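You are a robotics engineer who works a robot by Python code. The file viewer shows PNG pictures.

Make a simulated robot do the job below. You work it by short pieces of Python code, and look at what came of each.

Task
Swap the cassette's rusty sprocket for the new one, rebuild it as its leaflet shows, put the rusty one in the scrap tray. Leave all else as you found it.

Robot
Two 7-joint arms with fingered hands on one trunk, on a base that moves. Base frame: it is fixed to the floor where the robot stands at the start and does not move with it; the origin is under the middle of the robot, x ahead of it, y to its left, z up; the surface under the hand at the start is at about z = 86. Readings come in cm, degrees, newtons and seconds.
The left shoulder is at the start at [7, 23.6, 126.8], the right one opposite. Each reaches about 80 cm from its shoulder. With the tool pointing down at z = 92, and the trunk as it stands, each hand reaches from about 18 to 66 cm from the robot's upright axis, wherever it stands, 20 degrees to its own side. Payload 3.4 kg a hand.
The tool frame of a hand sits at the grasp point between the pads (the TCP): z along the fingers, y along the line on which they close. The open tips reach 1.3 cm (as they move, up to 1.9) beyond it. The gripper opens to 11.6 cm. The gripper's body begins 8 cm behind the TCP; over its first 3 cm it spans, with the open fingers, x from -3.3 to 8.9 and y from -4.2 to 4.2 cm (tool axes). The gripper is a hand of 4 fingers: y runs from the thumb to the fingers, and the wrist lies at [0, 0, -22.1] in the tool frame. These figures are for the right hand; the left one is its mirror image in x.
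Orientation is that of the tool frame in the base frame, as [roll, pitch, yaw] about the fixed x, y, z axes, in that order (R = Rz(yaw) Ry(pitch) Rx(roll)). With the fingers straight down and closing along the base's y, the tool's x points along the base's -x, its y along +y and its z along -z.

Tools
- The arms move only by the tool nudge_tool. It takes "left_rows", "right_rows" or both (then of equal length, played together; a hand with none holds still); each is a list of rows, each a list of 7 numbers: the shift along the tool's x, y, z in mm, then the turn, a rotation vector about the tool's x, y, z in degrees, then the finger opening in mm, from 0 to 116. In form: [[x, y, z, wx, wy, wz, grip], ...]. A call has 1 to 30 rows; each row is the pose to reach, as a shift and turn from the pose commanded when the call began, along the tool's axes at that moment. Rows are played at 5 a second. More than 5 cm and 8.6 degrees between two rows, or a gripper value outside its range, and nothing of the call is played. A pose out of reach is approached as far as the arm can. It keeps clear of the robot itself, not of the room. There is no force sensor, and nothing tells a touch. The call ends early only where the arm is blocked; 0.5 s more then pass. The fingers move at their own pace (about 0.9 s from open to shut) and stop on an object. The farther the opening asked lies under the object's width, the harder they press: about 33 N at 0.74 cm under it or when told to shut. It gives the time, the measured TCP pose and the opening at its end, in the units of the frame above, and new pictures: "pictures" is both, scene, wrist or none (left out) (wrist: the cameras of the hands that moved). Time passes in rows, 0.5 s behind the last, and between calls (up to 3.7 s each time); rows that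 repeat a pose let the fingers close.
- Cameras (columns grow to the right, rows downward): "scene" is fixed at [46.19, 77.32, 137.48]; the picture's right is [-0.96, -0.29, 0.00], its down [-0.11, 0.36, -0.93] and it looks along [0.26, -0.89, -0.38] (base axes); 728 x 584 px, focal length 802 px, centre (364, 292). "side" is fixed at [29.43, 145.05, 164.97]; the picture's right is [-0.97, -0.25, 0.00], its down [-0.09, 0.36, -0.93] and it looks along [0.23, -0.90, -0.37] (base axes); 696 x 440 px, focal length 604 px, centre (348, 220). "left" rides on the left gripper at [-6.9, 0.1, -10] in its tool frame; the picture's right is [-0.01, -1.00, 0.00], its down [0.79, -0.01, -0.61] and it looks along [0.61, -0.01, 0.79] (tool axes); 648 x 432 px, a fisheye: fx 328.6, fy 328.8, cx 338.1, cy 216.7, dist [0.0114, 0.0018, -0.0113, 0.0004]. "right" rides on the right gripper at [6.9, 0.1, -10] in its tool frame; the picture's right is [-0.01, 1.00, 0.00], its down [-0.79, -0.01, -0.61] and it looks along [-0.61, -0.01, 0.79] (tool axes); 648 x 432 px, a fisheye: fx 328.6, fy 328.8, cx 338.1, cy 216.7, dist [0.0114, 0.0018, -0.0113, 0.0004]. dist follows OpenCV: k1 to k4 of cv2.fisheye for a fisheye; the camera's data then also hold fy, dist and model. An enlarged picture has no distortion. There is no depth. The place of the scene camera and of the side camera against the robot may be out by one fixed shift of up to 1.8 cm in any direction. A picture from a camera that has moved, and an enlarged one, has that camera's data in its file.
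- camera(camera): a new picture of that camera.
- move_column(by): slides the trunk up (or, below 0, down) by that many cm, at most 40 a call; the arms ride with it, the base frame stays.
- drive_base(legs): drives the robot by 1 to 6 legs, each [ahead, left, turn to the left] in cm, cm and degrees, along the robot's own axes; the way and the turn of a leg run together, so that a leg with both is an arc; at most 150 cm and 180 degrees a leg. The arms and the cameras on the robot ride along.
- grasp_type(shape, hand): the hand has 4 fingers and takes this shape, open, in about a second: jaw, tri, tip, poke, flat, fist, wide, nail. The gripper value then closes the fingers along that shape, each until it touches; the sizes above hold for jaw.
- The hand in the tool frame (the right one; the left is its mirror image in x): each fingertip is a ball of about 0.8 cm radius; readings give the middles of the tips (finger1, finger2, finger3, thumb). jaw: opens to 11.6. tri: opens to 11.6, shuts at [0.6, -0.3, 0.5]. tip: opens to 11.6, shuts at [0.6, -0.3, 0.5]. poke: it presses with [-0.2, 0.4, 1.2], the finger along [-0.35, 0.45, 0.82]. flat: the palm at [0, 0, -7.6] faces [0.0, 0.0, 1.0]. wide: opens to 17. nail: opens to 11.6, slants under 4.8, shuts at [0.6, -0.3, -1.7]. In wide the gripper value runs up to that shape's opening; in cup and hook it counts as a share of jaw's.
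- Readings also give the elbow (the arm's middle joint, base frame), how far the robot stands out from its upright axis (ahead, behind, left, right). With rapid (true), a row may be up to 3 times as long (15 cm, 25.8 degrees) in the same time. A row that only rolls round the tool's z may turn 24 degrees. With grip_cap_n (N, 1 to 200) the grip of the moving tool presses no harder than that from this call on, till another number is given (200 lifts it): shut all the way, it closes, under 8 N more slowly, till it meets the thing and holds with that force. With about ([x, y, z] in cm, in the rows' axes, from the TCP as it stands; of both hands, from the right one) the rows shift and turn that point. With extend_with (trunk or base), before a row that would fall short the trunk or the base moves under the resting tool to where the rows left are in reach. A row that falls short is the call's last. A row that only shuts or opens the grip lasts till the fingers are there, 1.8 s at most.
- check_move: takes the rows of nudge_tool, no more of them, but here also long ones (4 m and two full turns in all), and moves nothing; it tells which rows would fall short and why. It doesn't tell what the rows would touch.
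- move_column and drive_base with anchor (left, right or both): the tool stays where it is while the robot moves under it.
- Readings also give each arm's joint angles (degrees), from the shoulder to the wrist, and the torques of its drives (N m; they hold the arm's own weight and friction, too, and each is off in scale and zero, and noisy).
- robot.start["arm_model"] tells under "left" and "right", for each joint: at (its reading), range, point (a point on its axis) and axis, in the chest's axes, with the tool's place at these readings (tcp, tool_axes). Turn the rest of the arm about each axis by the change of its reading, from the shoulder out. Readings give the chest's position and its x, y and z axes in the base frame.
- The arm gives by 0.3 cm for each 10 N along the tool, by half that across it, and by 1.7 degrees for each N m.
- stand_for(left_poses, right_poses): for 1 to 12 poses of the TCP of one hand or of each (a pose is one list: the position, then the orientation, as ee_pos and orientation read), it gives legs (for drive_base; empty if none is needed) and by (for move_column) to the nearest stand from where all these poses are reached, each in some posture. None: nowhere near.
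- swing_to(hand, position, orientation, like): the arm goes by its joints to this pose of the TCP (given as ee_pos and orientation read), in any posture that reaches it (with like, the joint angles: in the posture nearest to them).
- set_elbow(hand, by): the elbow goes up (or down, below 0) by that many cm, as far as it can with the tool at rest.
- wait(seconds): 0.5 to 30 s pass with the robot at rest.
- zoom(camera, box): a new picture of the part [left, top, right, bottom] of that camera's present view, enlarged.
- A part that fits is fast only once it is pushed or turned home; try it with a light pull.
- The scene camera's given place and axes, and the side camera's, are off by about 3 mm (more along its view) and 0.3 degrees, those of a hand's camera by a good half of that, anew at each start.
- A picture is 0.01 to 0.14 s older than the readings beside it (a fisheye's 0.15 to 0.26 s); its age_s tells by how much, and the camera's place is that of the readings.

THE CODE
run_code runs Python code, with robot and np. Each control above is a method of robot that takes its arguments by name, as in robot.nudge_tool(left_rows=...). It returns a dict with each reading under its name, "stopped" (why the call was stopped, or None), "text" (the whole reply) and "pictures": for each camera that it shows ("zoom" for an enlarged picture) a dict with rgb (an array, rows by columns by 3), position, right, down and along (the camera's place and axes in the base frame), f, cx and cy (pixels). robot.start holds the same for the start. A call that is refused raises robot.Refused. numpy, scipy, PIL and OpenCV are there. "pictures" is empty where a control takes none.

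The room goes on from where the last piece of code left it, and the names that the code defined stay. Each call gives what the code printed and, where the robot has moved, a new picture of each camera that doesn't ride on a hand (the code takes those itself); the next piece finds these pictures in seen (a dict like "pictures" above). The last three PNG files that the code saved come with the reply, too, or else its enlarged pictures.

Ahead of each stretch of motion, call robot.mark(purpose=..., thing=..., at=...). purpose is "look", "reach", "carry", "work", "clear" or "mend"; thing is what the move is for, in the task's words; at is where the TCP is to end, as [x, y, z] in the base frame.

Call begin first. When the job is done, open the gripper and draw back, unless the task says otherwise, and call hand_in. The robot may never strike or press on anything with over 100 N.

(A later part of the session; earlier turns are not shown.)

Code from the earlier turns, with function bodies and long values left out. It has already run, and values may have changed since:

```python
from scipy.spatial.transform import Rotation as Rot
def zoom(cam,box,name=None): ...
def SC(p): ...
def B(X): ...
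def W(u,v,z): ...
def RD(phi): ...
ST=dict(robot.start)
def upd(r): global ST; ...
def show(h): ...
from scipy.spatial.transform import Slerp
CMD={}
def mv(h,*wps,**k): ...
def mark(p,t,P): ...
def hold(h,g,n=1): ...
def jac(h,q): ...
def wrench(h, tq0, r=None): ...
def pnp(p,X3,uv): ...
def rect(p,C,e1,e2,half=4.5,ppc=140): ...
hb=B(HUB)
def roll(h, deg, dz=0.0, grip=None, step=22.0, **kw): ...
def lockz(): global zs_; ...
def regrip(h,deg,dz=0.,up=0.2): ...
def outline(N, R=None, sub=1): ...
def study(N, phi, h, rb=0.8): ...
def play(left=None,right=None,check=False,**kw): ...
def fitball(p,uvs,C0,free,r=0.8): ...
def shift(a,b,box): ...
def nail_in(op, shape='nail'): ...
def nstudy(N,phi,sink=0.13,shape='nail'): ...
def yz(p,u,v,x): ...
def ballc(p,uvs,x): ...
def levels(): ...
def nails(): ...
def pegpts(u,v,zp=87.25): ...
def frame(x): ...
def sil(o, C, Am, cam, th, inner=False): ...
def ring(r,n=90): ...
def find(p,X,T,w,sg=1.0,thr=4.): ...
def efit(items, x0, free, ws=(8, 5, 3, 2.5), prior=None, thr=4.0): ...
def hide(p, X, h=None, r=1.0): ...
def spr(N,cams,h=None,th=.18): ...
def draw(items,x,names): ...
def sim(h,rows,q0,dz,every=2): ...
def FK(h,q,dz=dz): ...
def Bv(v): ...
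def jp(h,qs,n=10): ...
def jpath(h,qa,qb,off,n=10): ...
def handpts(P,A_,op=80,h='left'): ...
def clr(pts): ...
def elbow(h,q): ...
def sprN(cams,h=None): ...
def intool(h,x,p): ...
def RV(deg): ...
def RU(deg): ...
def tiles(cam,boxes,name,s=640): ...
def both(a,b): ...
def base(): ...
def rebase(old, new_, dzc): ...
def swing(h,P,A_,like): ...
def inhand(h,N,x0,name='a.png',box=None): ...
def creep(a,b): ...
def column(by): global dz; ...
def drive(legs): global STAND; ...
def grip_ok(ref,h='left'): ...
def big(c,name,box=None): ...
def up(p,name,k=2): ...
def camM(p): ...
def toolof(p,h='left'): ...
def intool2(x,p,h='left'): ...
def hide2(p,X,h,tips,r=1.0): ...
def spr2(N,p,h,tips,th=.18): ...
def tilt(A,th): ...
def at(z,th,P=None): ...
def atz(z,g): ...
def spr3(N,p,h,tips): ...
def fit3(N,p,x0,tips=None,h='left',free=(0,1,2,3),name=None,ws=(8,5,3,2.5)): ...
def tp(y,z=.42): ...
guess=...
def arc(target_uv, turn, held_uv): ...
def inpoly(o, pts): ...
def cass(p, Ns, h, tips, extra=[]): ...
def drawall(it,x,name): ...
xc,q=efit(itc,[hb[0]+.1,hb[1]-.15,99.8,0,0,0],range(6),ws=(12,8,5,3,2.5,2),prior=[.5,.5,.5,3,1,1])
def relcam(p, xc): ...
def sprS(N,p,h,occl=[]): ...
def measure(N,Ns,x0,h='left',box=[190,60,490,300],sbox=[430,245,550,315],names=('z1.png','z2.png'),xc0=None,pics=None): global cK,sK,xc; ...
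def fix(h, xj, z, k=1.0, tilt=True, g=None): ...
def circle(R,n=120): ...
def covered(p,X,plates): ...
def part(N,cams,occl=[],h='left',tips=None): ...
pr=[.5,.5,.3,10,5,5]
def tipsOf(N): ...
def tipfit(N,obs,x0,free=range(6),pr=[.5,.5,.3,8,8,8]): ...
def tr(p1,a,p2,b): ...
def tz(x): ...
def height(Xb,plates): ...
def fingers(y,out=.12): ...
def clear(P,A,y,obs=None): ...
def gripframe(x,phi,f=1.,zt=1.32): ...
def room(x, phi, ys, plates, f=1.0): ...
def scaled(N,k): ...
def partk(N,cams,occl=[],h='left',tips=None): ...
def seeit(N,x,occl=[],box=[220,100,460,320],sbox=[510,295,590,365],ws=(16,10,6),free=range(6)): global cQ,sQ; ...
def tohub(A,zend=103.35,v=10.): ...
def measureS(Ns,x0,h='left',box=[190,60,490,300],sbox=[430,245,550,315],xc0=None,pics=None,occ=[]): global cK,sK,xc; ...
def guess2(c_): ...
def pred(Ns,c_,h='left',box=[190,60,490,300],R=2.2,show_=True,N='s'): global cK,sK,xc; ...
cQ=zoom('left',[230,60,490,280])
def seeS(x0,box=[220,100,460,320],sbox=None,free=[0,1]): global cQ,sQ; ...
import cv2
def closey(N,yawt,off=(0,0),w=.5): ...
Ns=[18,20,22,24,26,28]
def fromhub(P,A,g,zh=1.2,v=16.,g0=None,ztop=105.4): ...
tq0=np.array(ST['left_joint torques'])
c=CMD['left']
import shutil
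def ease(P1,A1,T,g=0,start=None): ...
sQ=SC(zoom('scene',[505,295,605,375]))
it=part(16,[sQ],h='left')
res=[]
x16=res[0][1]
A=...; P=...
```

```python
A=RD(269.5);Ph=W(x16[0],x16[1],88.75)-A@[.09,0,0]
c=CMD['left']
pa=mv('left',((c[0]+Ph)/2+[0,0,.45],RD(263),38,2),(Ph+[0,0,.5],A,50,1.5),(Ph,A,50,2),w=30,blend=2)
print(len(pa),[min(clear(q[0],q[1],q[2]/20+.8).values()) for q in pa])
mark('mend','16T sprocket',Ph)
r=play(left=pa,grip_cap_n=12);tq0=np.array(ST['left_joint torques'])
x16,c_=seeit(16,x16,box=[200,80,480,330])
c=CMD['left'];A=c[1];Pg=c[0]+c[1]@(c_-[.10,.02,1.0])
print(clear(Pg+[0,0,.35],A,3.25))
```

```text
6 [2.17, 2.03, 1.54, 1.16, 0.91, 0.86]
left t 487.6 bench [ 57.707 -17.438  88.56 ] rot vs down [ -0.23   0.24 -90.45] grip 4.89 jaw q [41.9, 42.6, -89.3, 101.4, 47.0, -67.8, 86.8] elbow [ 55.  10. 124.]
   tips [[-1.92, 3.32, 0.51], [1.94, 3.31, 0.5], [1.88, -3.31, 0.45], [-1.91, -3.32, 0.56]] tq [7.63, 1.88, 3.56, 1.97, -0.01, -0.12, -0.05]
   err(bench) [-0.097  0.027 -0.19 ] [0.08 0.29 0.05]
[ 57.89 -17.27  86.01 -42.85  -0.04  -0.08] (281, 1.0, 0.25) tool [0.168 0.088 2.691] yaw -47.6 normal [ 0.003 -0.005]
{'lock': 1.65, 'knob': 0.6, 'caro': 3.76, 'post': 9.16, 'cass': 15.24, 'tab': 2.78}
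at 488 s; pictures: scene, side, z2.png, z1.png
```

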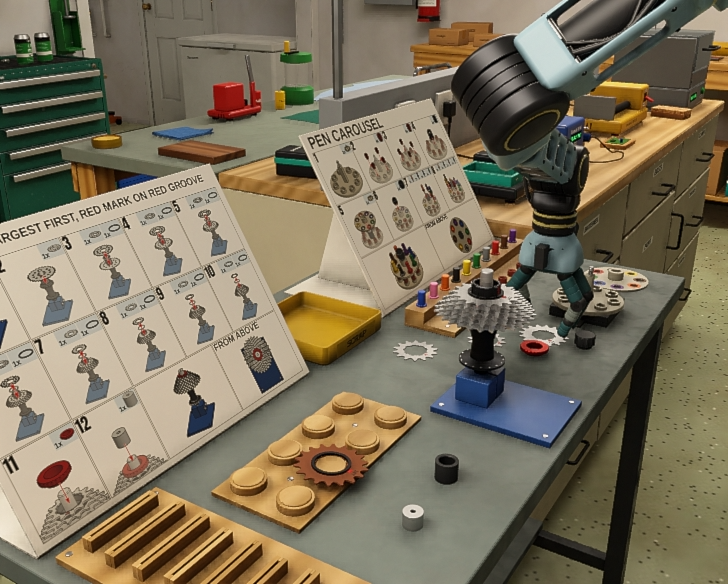

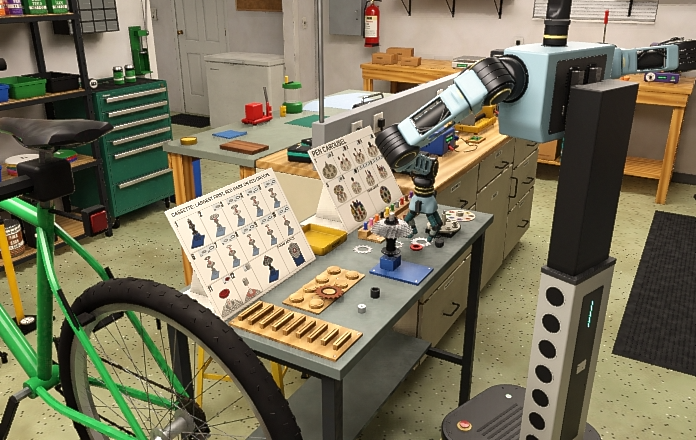

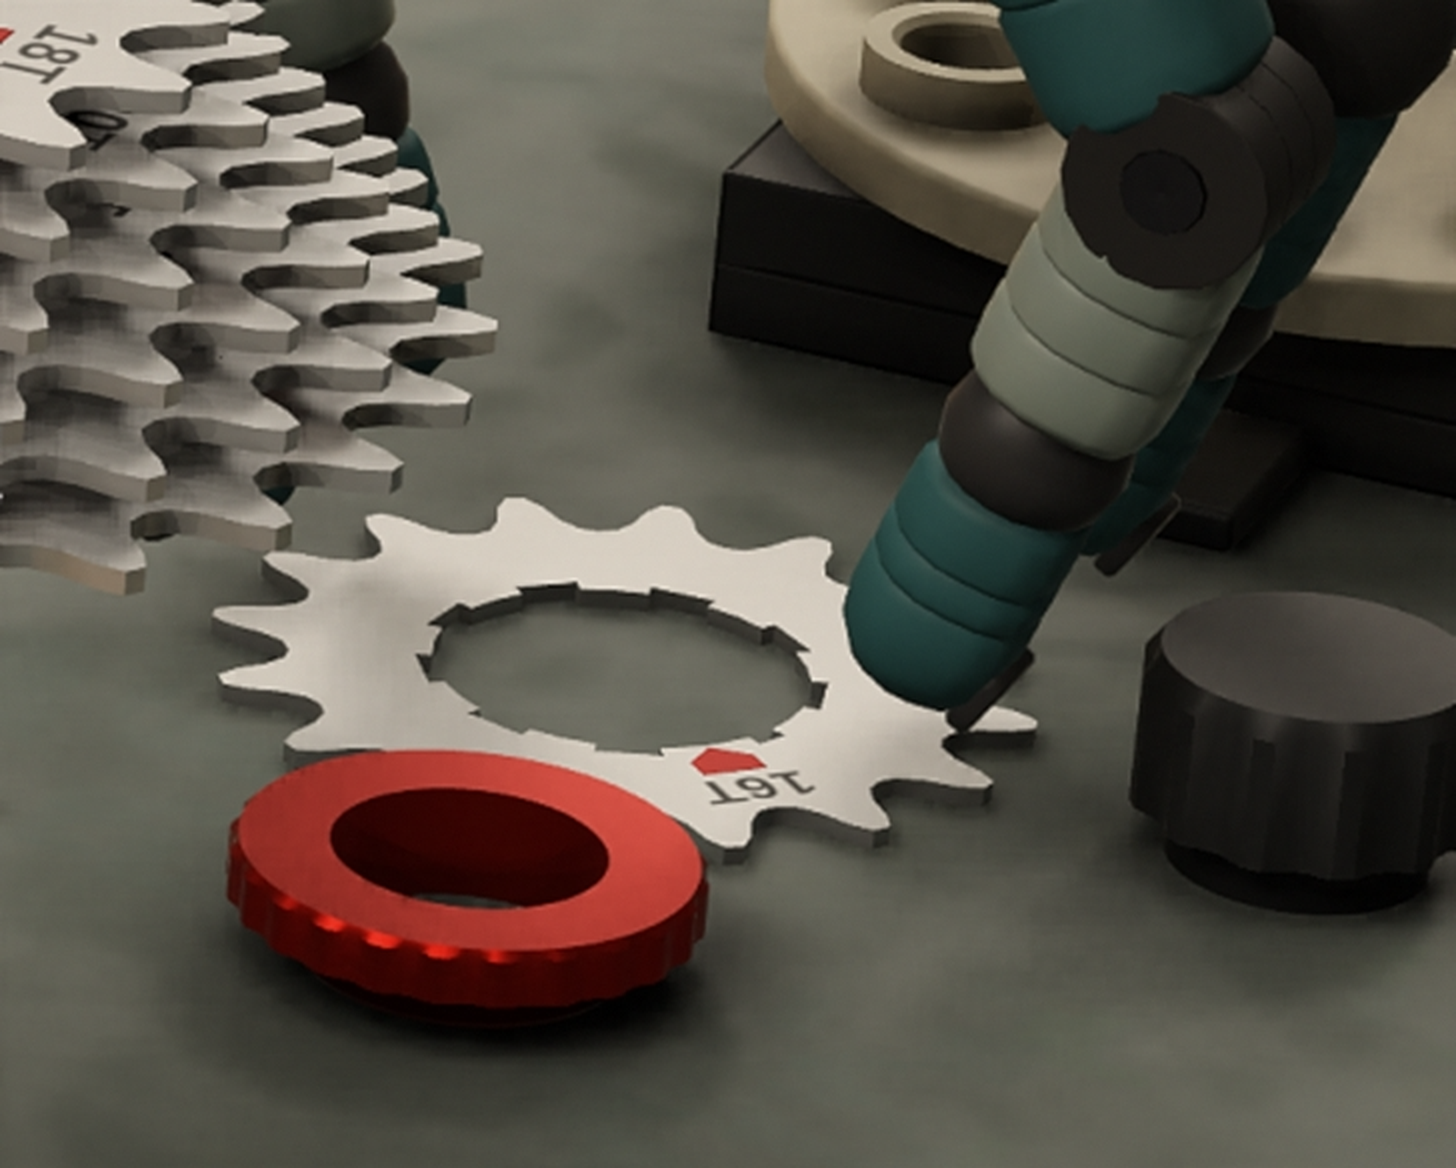

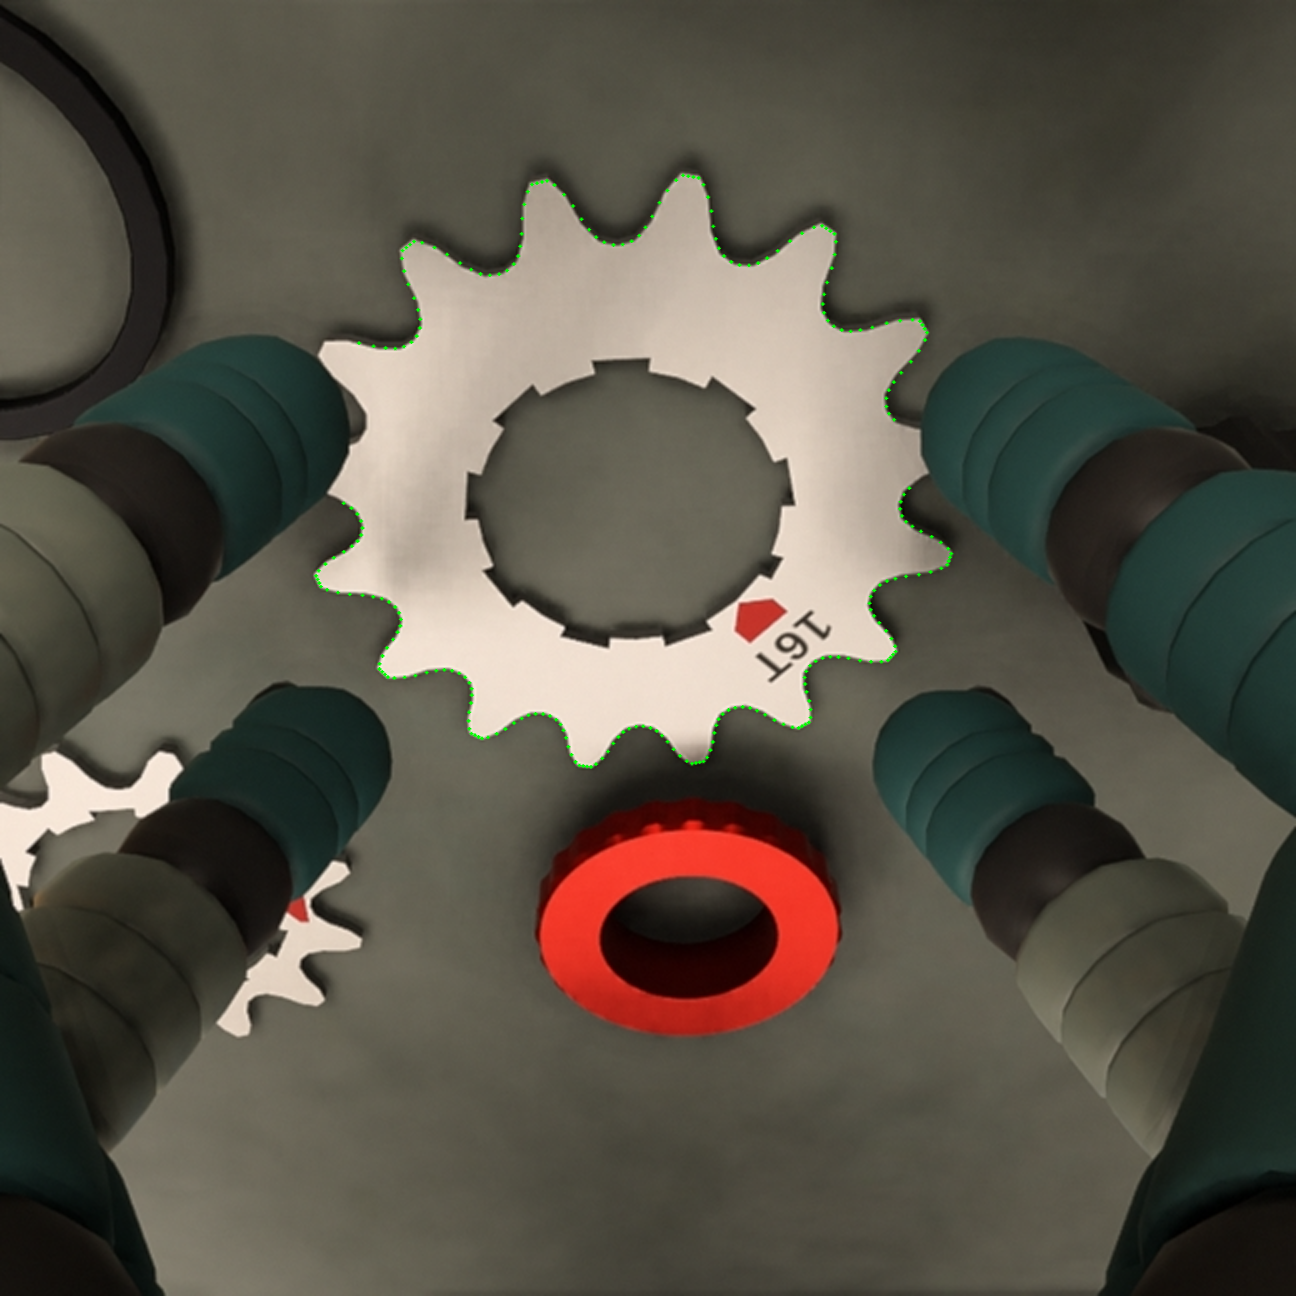

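```python
def fing(p):
    a=p['rgb'].astype(float);H,Wd=a.shape[:2];s=Wd/648.
    m=((a[...,1]-a[...,0])>0.18*a[...,1]+3).astype(np.uint8);m=cv2.morphologyEx(m,cv2.MORPH_OPEN,np.ones((3,3)))
    out=[]
    for (y0,y1),sx in (((150,260),-1),((335,420),-1),((335,420),1),((150,260),1)):
        x0,x1=(60,318) if sx<0 else (318,590)
        sub=m[int(y0*s):int(y1*s),int(x0*s):int(x1*s)];ys,xs=np.nonzero(sub)
        xin=xs.max() if sx<0 else xs.min();k=abs(xs-xin)<45*s
        yy,xx=ys[k],xs[k];top=yy.min()
        out.append((round((np.sort(xs)[-40:].mean() if sx<0 else np.sort(xs)[:40].mean())/s+x0,1),round(np.sort(yy)[:60].mean()/s+y0,1)))
    return [tuple(float(v) for v in o) for o in out]
def probe(N,x,box=[200,80,480,330]):
    global cQ
    cQ=zoom('left',box);cQ['hand']=True;it=part(N,[cQ]);xq,q=efit(it,x,[0,1,2],ws=(10,6),prior=pr);xq,q=efit(it,xq,range(6),ws=(6,4,3,2.5),prior=pr);c_,Am=intool2(xq,cQ)
    print('t',ST['t'],'open',ST['left_grip_width'],'tool',c_.round(3),'yaw %.2f'%np.degrees(np.arctan2(Am[1,0],Am[0,0])),'n',Am[:2,2].round(3),q,fing(cQ));draw(it,xq,['z1.png']);return xq,c_
x16,c_=probe(16,x16)
pa=mv('left',(Pg+[0,0,.9],A,50,2.5),(Pg,A,50,2),blend=2)
r=play(left=pa,grip_cap_n=12);print(wrench('left',tq0))
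x16,c_=probe(16,x16)
c=CMD['left']
r=play(left=[[c[0],c[1],g] for g in (46,42,42)],grip_cap_n=12);x16,c_=probe(16,x16)
for i in range(3):
    upd(robot.wait(seconds=1.0));x16,c_=probe(16,x16)
show('left')
```

```text
t 487.6 open 4.89 tool [0.168 0.088 2.691] yaw -47.61 n [ 0.003 -0.005] (281, 1.0, 0.25) [(170.9, 170.8), (191.7, 346.0), (438.2, 347.3), (462.2, 172.1)]
left t 489.0 bench [ 57.885 -17.368  87.38 ] rot vs down [ -0.16   0.   -90.55] grip 4.91 jaw q [40.8, 41.3, -89.5, 98.3, 46.2, -66.0, 86.1] elbow [ 55.  10. 124.]
   tips [[-1.92, 3.32, 0.51], [1.94, 3.31, 0.5], [1.88, -3.31, 0.45], [-1.91, -3.32, 0.56]] tq [4.57, 1.19, 1.63, 0.33, 0.17, 0.38, -0.11]
   err(bench) [0.013 0.03  0.321] [-0.07  0.12 -0.05]
[  0.85  -2.29 -12.02  -0.03   0.14  -0.05]
t 489.0 open 4.91 tool [0.17  0.012 1.367] yaw -47.64 n [ 0.    -0.001] (240, 0.97, 0.25) [(169.4, 170.3), (190.6, 345.6), (438.8, 346.8), (462.2, 171.4)]
left t 490.0 bench [ 57.794 -17.528  87.33 ] rot vs down [ -0.08   0.08 -90.55] grip 4.39 jaw q [40.8, 41.2, -89.5, 98.3, 46.2, -66.1, 86.1] elbow [ 54.   9. 123.]
   tips [[-1.91, 2.99, 0.45], [1.85, 2.99, 0.35], [1.92, -3.02, 0.42], [-1.92, -2.84, 0.35]] tq [4.75, 1.44, 1.81, 0.52, 0.01, 0.17, 0.08]
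   err(bench) [-0.078 -0.13   0.271] [ 0.03  0.1  -0.05]
t 490.0 open 4.39 tool [0.203 0.044 1.333] yaw -47.72 n [ 0.002 -0.001] (204, 0.96, 0.25) [(190.9, 171.6), (205.4, 347.3), (424.4, 348.2), (440.5, 171.8)]
t 491.0 open 4.4 tool [0.202 0.045 1.325] yaw -47.73 n [ 0.003 -0.001] (202, 0.98, 0.25) [(190.6, 171.6), (205.2, 347.0), (424.5, 347.9), (440.5, 171.8)]
t 492.0 open 4.4 tool [0.203 0.044 1.325] yaw -47.73 n [ 0.003 -0.001] (202, 0.97, 0.26) [(190.4, 171.6), (205.4, 347.2), (424.3, 348.2), (440.5, 172.0)]
t 493.0 open 4.4 tool [0.202 0.044 1.324] yaw -47.74 n [ 0.003 -0.001] (202, 0.97, 0.26) [(190.6, 171.6), (205.2, 347.2), (424.3, 348.2), (440.5, 171.8)]
left t 493.0 bench [ 57.794 -17.528  87.33 ] rot vs down [  0.     0.16 -90.45] grip 4.4 jaw q [40.8, 41.2, -89.5, 98.3, 46.2, -66.1, 86.1] elbow [ 54.   9. 123.]
   tips [[-1.91, 2.99, 0.45], [1.85, 2.99, 0.35], [1.92, -3.02, 0.42], [-1.92, -2.84, 0.35]] tq [4.76, 2.47, 2.06, 0.34, -0.01, 0.27, 0.01]
at 493 s; pictures: scene, side, z1.png
```

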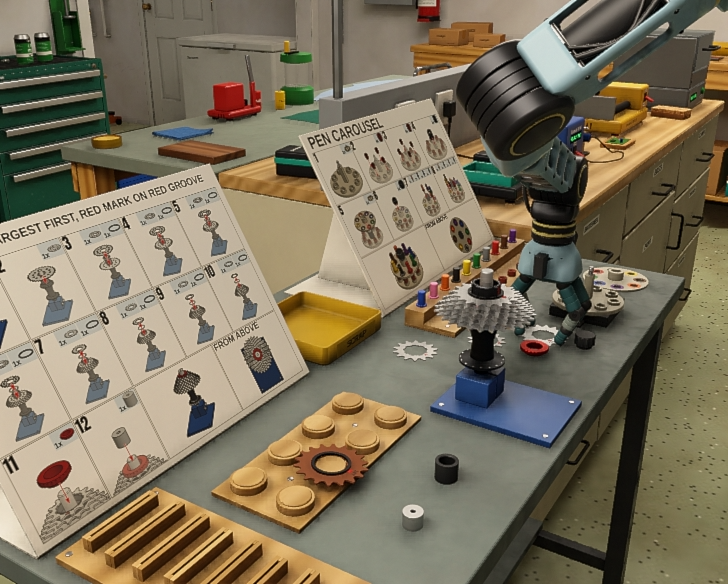

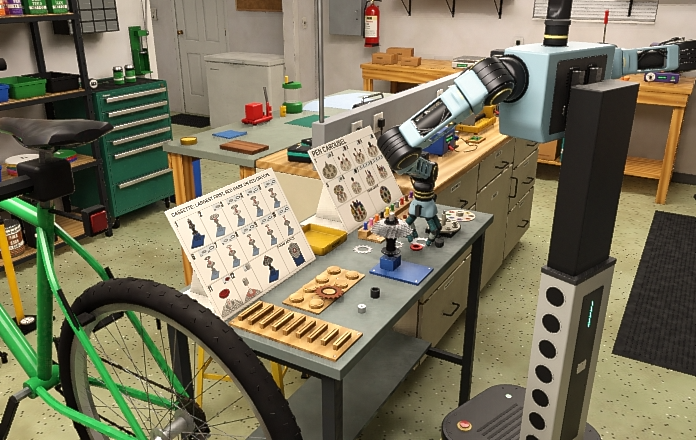

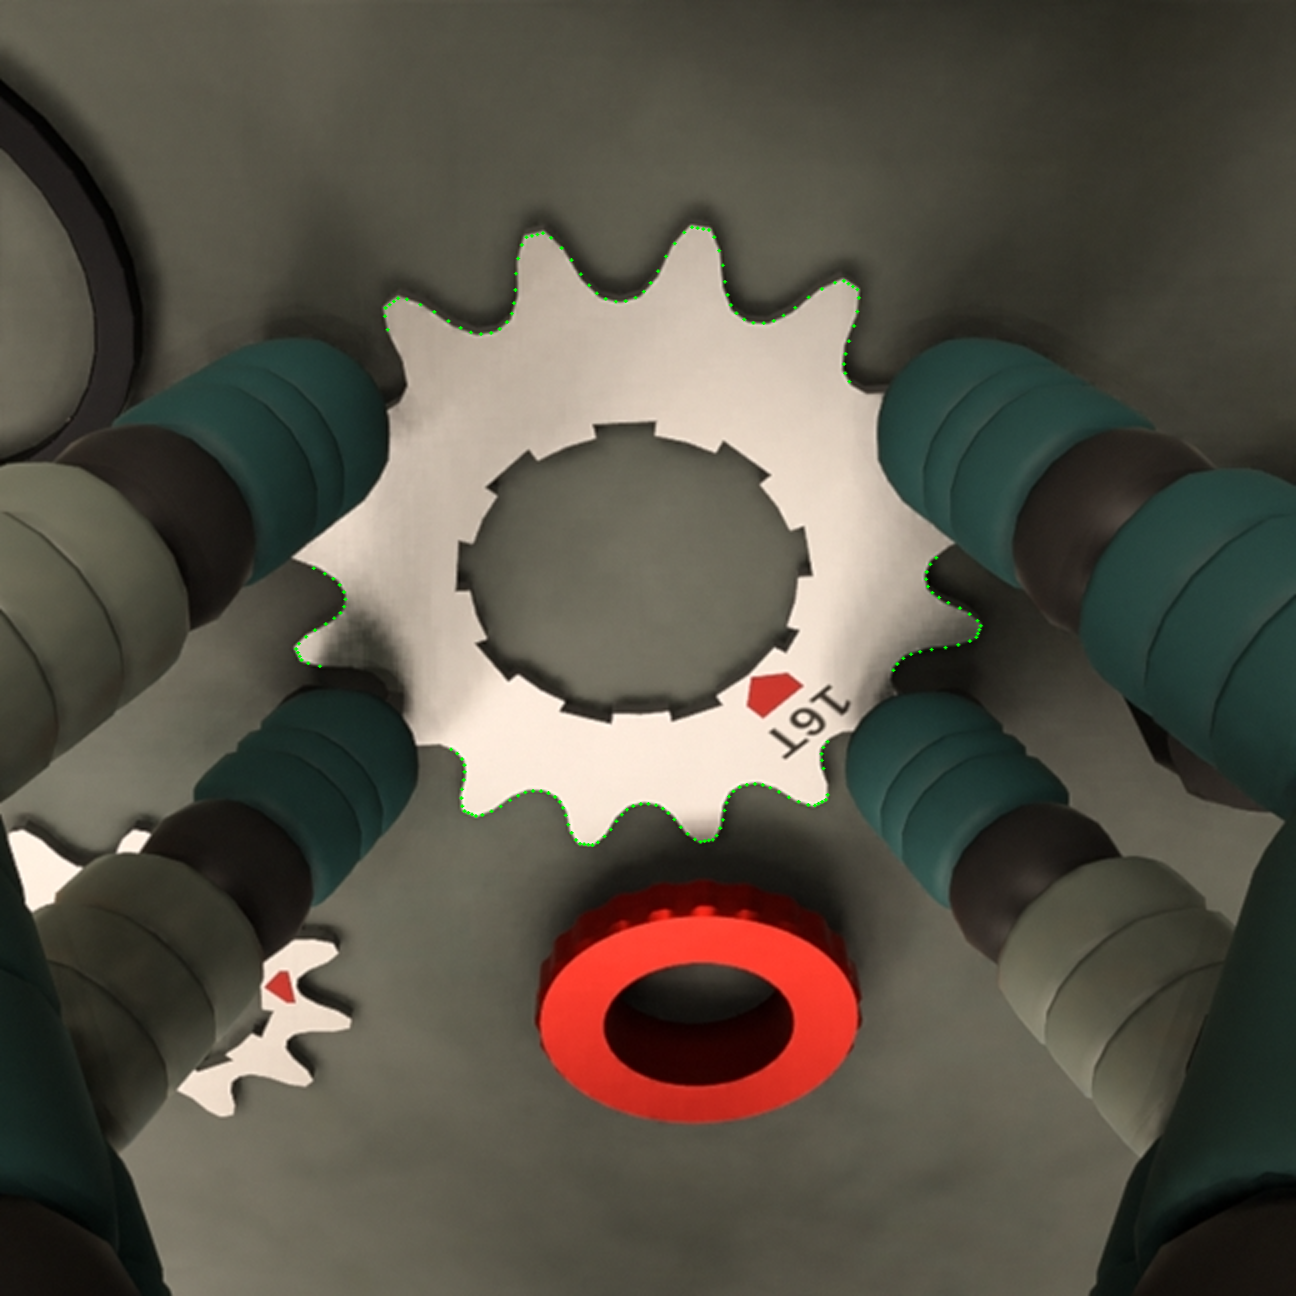

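```python
c=CMD['left'];mark('carry','16T sprocket',W(hb[0],hb[1],102.1))
r=play(left=ease(c[0]+[0,0,1.0],c[1],1.0,42),grip_cap_n=12);x16,c_=probe(16,guess(c_,-47.7))
for i in range(4):
    upd(robot.wait(seconds=.8));x16,c_=probe(16,guess(c_,-47.7))
show('left');sQ=SC(zoom('scene',[515,300,575,350]));up(sQ,'z2.png')
```

```text
left t 494.4 bench [ 57.813 -17.409  88.08 ] rot vs down [ -0.23   0.39 -90.35] grip 4.41 jaw q [41.1, 42.1, -89.1, 100.0, 46.6, -67.0, 86.2] elbow [ 54.  10. 124.]
   tips [[-1.91, 2.99, 0.45], [1.85, 2.99, 0.35], [1.92, -3.02, 0.42], [-1.92, -2.84, 0.35]] tq [7.96, 2.6, 3.89, 1.77, -0.01, -0.13, -0.04]
   err(bench) [-0.059 -0.011  0.021] [0.21 0.36 0.15]
t 494.4 open 4.41 tool [0.202 0.045 1.339] yaw -47.73 n [ 0.003 -0.001] (203, 0.96, 0.26) [(190.5, 172.0), (205.0, 347.6), (424.3, 348.2), (440.3, 171.7)]
t 495.2 open 4.41 tool [0.203 0.046 1.343] yaw -47.72 n [ 0.003 -0.001] (204, 0.95, 0.26) [(190.4, 172.0), (205.0, 347.5), (424.2, 348.3), (440.2, 171.9)]
t 496.0 open 4.41 tool [0.202 0.046 1.34 ] yaw -47.72 n [ 0.003 -0.001] (203, 0.97, 0.26) [(190.6, 172.0), (205.1, 347.4), (424.0, 348.2), (440.2, 172.0)]
t 496.8 open 4.41 tool [0.202 0.046 1.338] yaw -47.72 n [ 0.003 -0.001] (203, 0.96, 0.26) [(190.4, 171.9), (205.3, 347.5), (424.1, 348.2), (440.2, 171.9)]
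t 497.6 open 4.41 tool [0.203 0.047 1.342] yaw -47.72 n [ 0.003 -0.001] (204, 0.97, 0.25) [(190.7, 172.1), (205.0, 347.4), (424.2, 348.3), (440.3, 171.8)]
left t 497.6 bench [ 57.82  -17.396  88.1  ] rot vs down [ -0.23   0.39 -90.35] grip 4.41 jaw q [41.2, 42.1, -89.1, 100.0, 46.7, -67.1, 86.2] elbow [ 54.   9. 124.]
   tips [[-1.91, 2.99, 0.45], [1.85, 2.99, 0.35], [1.92, -3.02, 0.42], [-1.92, -2.84, 0.35]] tq [7.33, 2.21, 4.25, 1.69, -0.1, -0.14, -0.01]
at 498 s; pictures: scene, side, z1.png, z2.png
```

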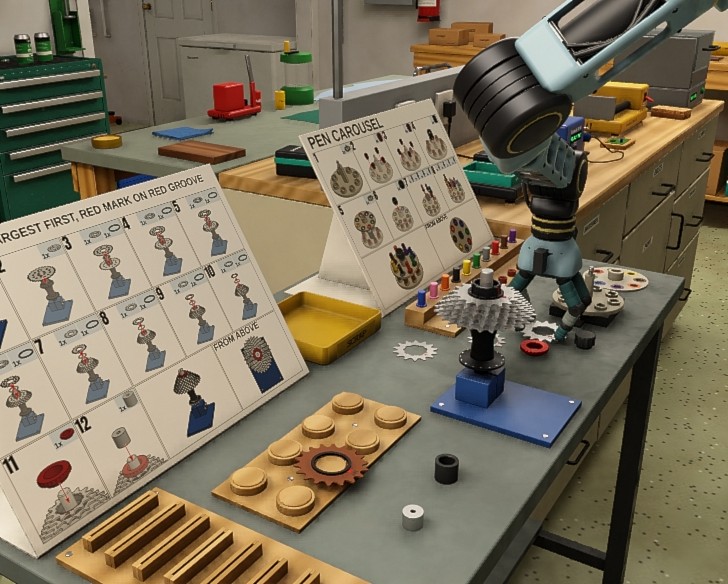

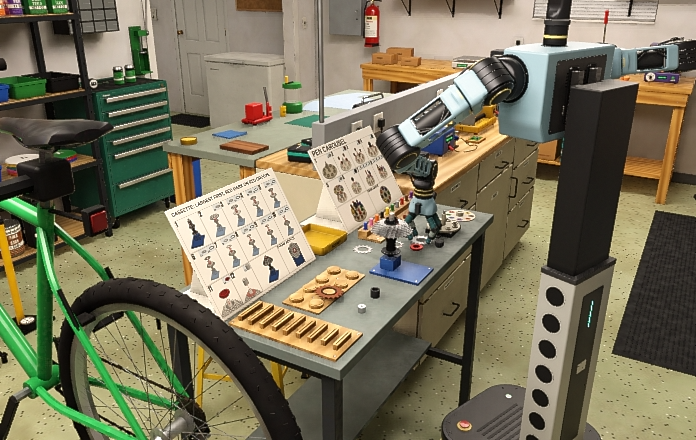

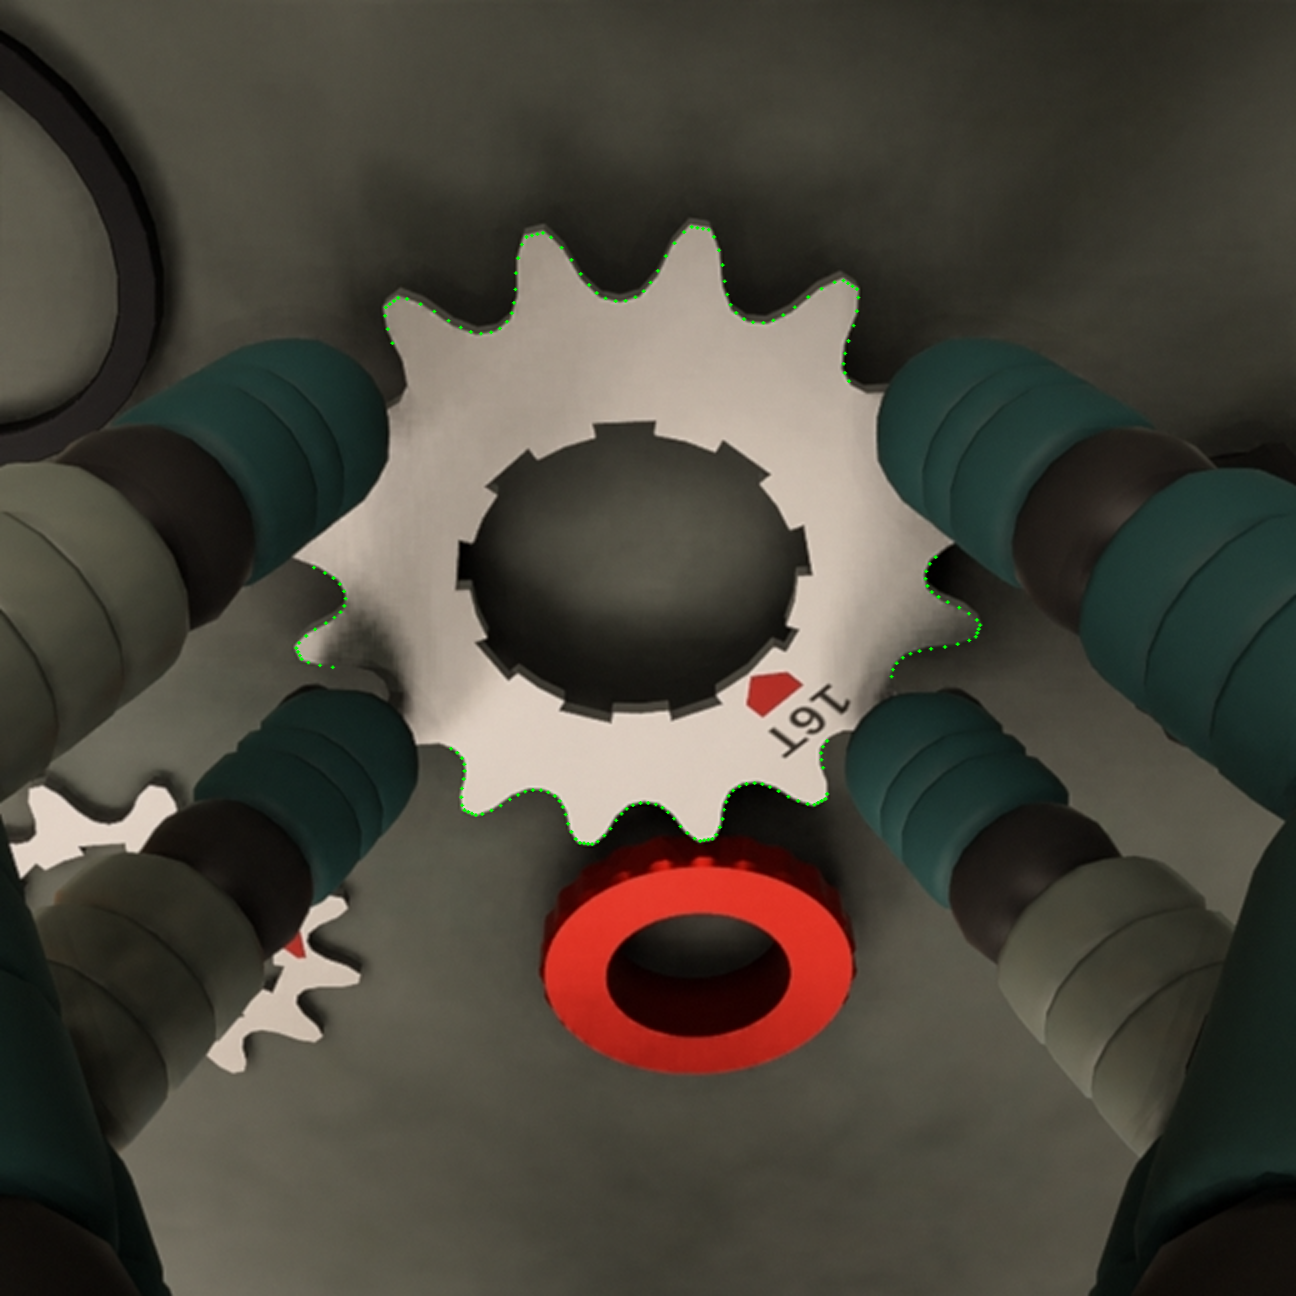

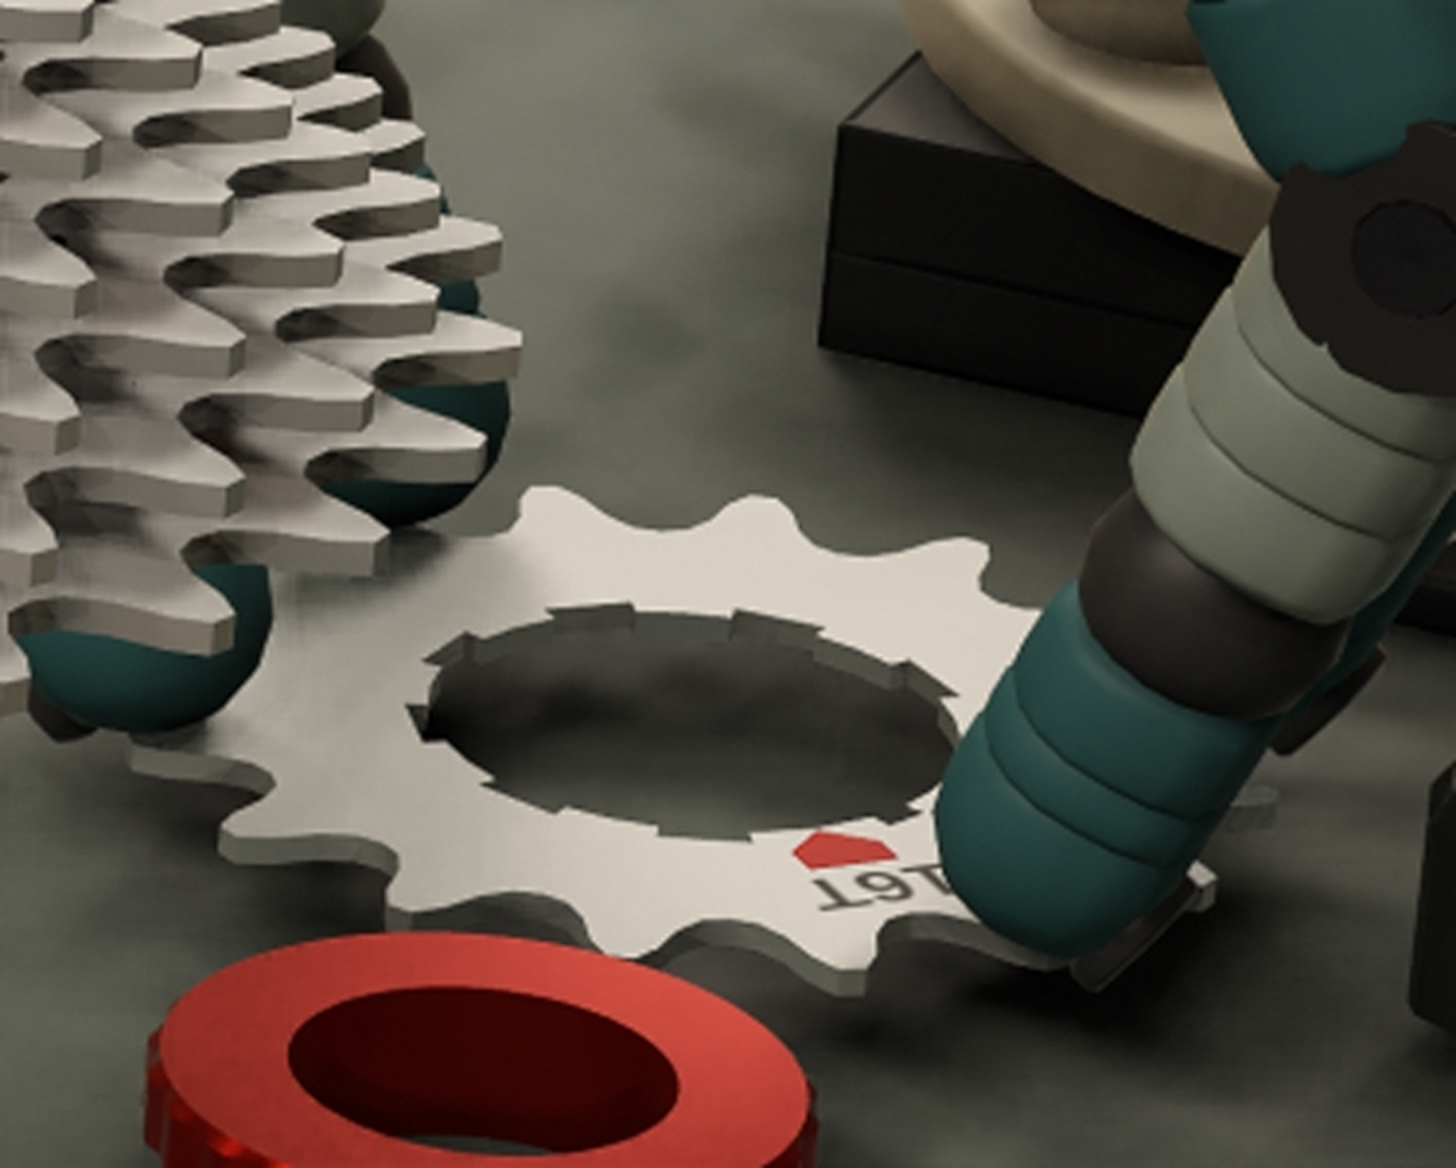

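```python
def hold(pa,g): return [[q[0],q[1],float(g)] for q in pa]
c=CMD['left'];b=B(c[0]);c16=c_.copy();AH=RD(312.4)
pa=hold(mv('left',(W(b[0],b[1],89.7),c[1],42,2.5),(W(b[0]+.5,b[1]+.3,91.0),AH,42),v=3,w=25,blend=4),42)
print(len(pa),[min(clear(q[0],q[1],3.0).values()) for q in pa],play(left=pa,check=True)[:40])
r=play(left=pa,grip_cap_n=12);x16,c_=probe(16,guess(c16,-47.7))
```

```text
15 [1.1, 1.16, 1.19, 1.31, 1.42, 1.46, 1.45, 1.49, 1.57, 1.7, 1.85, 2.03, 2.2, 2.32, 2.36] every row is in reach
left fingertips at
left t 501.0 bench [ 58.301 -17.148  90.89 ] rot vs down [ -0.18  -0.15 -47.65] grip 4.41 jaw q [36.3, 44.7, -79.7, 105.6, 45.4, -73.4, 126.3] elbow [ 53.  11. 124.]
   tips [[-1.91, 2.99, 0.45], [1.85, 2.99, 0.35], [1.92, -3.02, 0.42], [-1.92, -2.84, 0.35]] tq [6.92, 3.16, 4.09, 2.11, -0.13, -0.12, 0.0]
   err(bench) [-0.071 -0.051 -0.11 ] [-0.22 -0.   -0.05]
t 501.0 open 4.41 tool [0.208 0.045 1.361] yaw -47.73 n [ 0.006 -0.001] (202, 0.96, 0.27) [(192.3, 172.8), (207.2, 348.8), (424.0, 350.1), (439.6, 172.0)]
at 501 s; pictures: scene, side, z1.png
```

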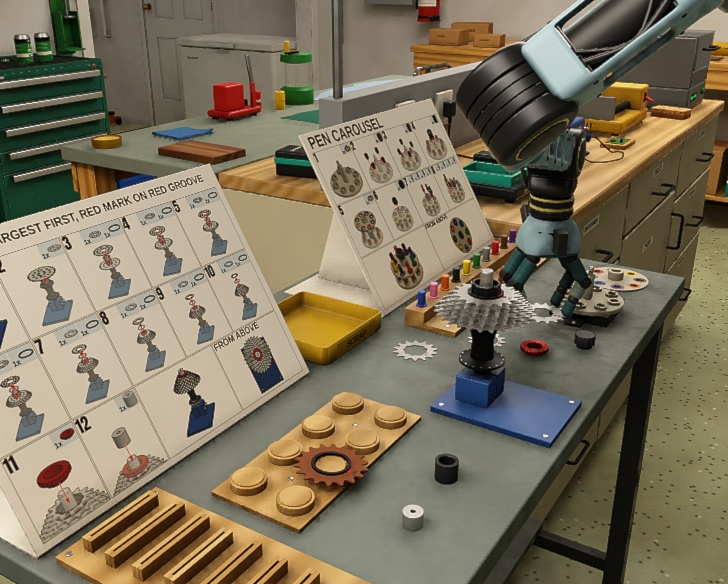

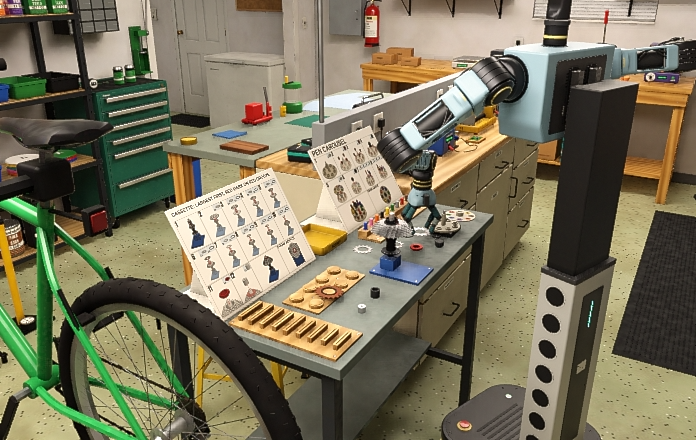

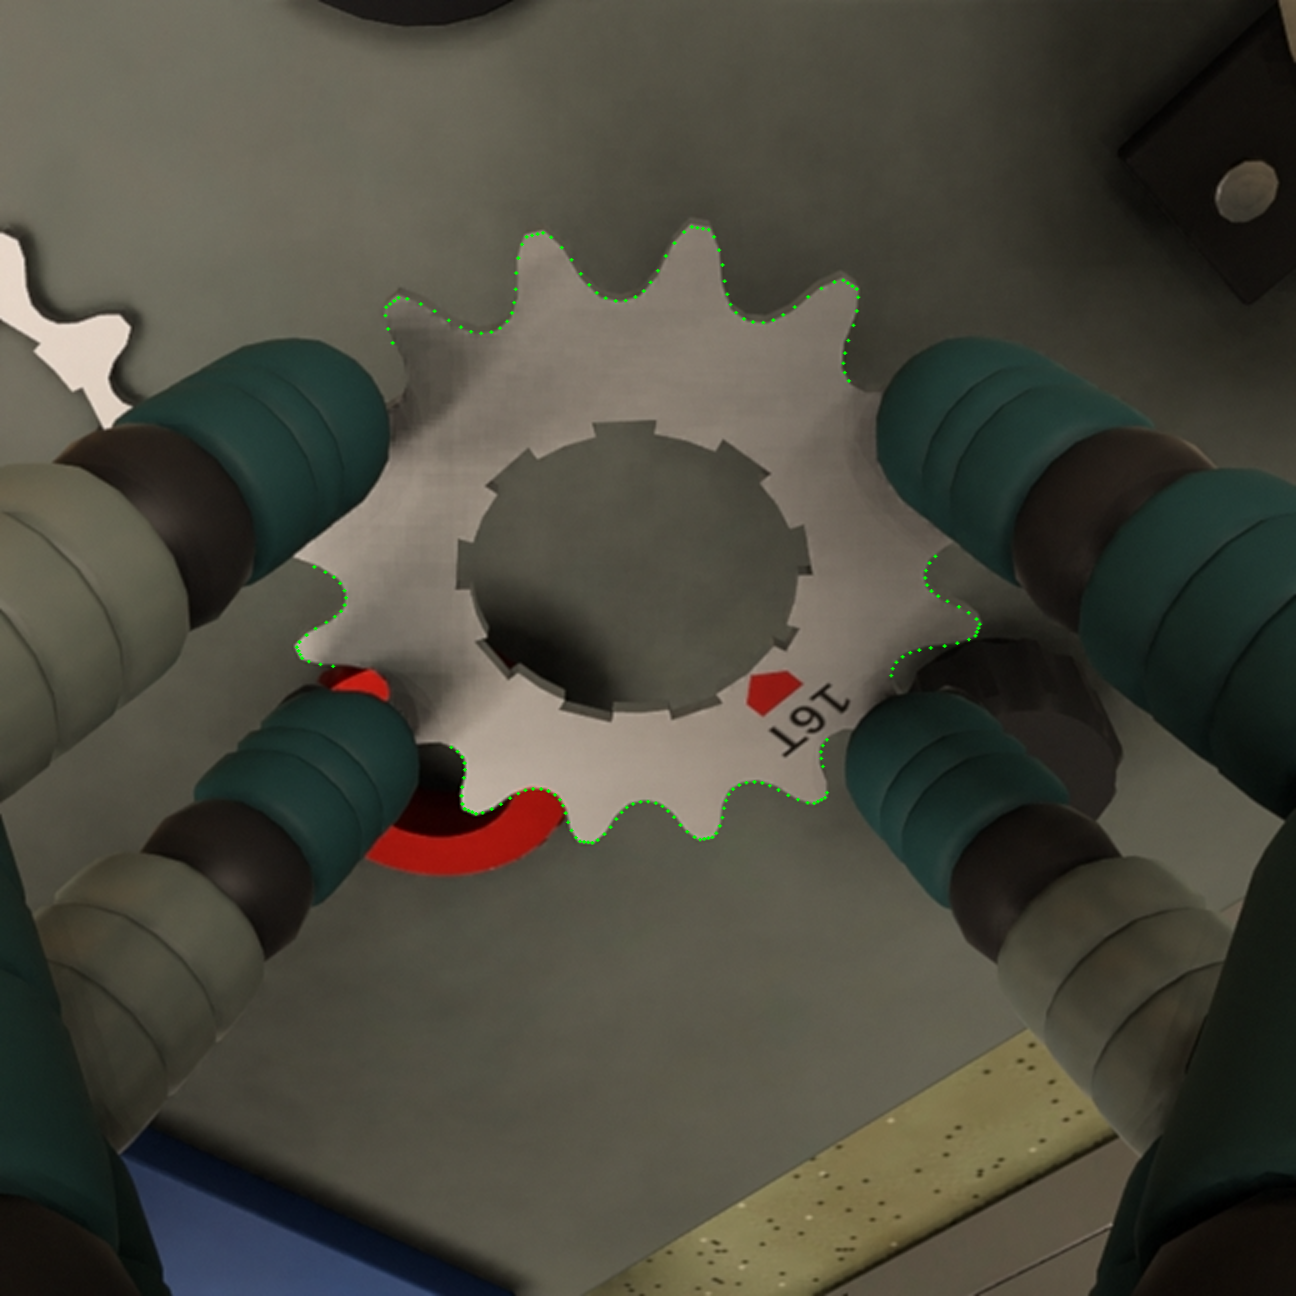

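```python
c=CMD['left'];b=B(c[0]);off=AH@np.array([c16[0]-.09,c16[1],0])
H=lambda dv,z,du=0:W(hb[0]+du,hb[1]+dv,z)-off
pa=hold(mv('left',(H(-18,96.5,1.2),AH,42),v=4.5,blend=4),42)
r=play(left=pa,grip_cap_n=12);x16,c_=probe(16,guess(c16,-47.7))
if abs(c_[2]-1.36)<.025 and ST['left_grip_width']>4.33:
    pa=hold(mv('left',(H(-13.5,103,1),AH,42),(H(-7,105.7,.5),AH,42),(H(0,105.7),AH,42),(H(0,105.2),AH,42,2),(H(0,103.6),AH,42,3),v=6,blend=4),42)
    print(len(pa),play(left=pa,check=True)[:40],[clear(q[0],q[1],3.0)['cass'] for q in pa])
    r=play(left=pa,grip_cap_n=12);tq0=np.array(ST['left_joint torques'])
    xj=measure(16,Ns,guess(c_,-47.7),xc0=list(xc[:4])+[0,0])
```

```text
left t 503.5 bench [ 59.035 -13.259  96.51 ] rot vs down [ -0.18  -0.15 -47.65] grip 4.41 jaw q [39.1, 56.3, -77.3, 117.7, 51.1, -76.1, 125.3] elbow [ 53.  16. 127.]
   tips [[-1.91, 2.99, 0.45], [1.85, 2.99, 0.35], [1.92, -3.02, 0.42], [-1.92, -2.84, 0.35]] tq [6.91, 3.82, 4.56, 1.65, -0.03, -0.25, -0.05]
   err(bench) [-0.018 -0.01   0.01 ] [-0.22 -0.   -0.05]
t 503.5 open 4.41 tool [0.212 0.045 1.381] yaw -47.74 n [ 0.004 -0.   ] (184, 0.92, 0.25) [(192.1, 172.8), (206.7, 347.1), (424.2, 349.7), (439.6, 172.0)]
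26 every row is in reach
left fingertips at [6.51, 6.19, 5.68, 5.2, 4.86, 4.54, 4.23, 3.8, 3.14, 2.54, 2.21, 2.34, 2.78, 3.13, 3.34, 3.4, 3.4, 3.4, 3.4, 3.32, 3.1, 2.7, 2.17, 1.69, 1.4, 1.3]
left t 509.1 bench [ 57.925   4.721 103.39 ] rot vs down [ -0.01   0.23 -47.65] grip 4.39 jaw q [35.6, 100.6, -74.2, 134.3, 67.8, -57.3, 103.9] elbow [ 44.  26. 143.]
   tips [[-1.91, 2.99, 0.45], [1.85, 2.99, 0.35], [1.92, -3.02, 0.42], [-1.86, -2.78, 0.35]] tq [2.41, 7.78, 3.53, -0.37, -0.16, 0.02, -0.01]
   err(bench) [ 0.071 -0.03  -0.21 ] [ 0.13  0.18 -0.05]
held raw [ 57.741   4.97  102.192  -0.061   0.      0.   ] (127, 0.98, 0.24) tool [0.173 0.049 1.372]
cassette [ 57.793   5.016 100.048   0.206   0.      0.   ] (780, 0.82, 0.47)
hand only: du dv -0.052 -0.046 z 102.022 yaw -0.27
joint:     du dv -0.049 -0.059 z 102.040 yaw -0.12 (344, 0.97, 0.25)
joint 6:   du dv -0.048 -0.058 z 102.044 yaw -0.08 tilt -0.11 -0.07 (350, 0.97, 0.25)
at 509 s; pictures: scene, side, z1.png, z2.png
```

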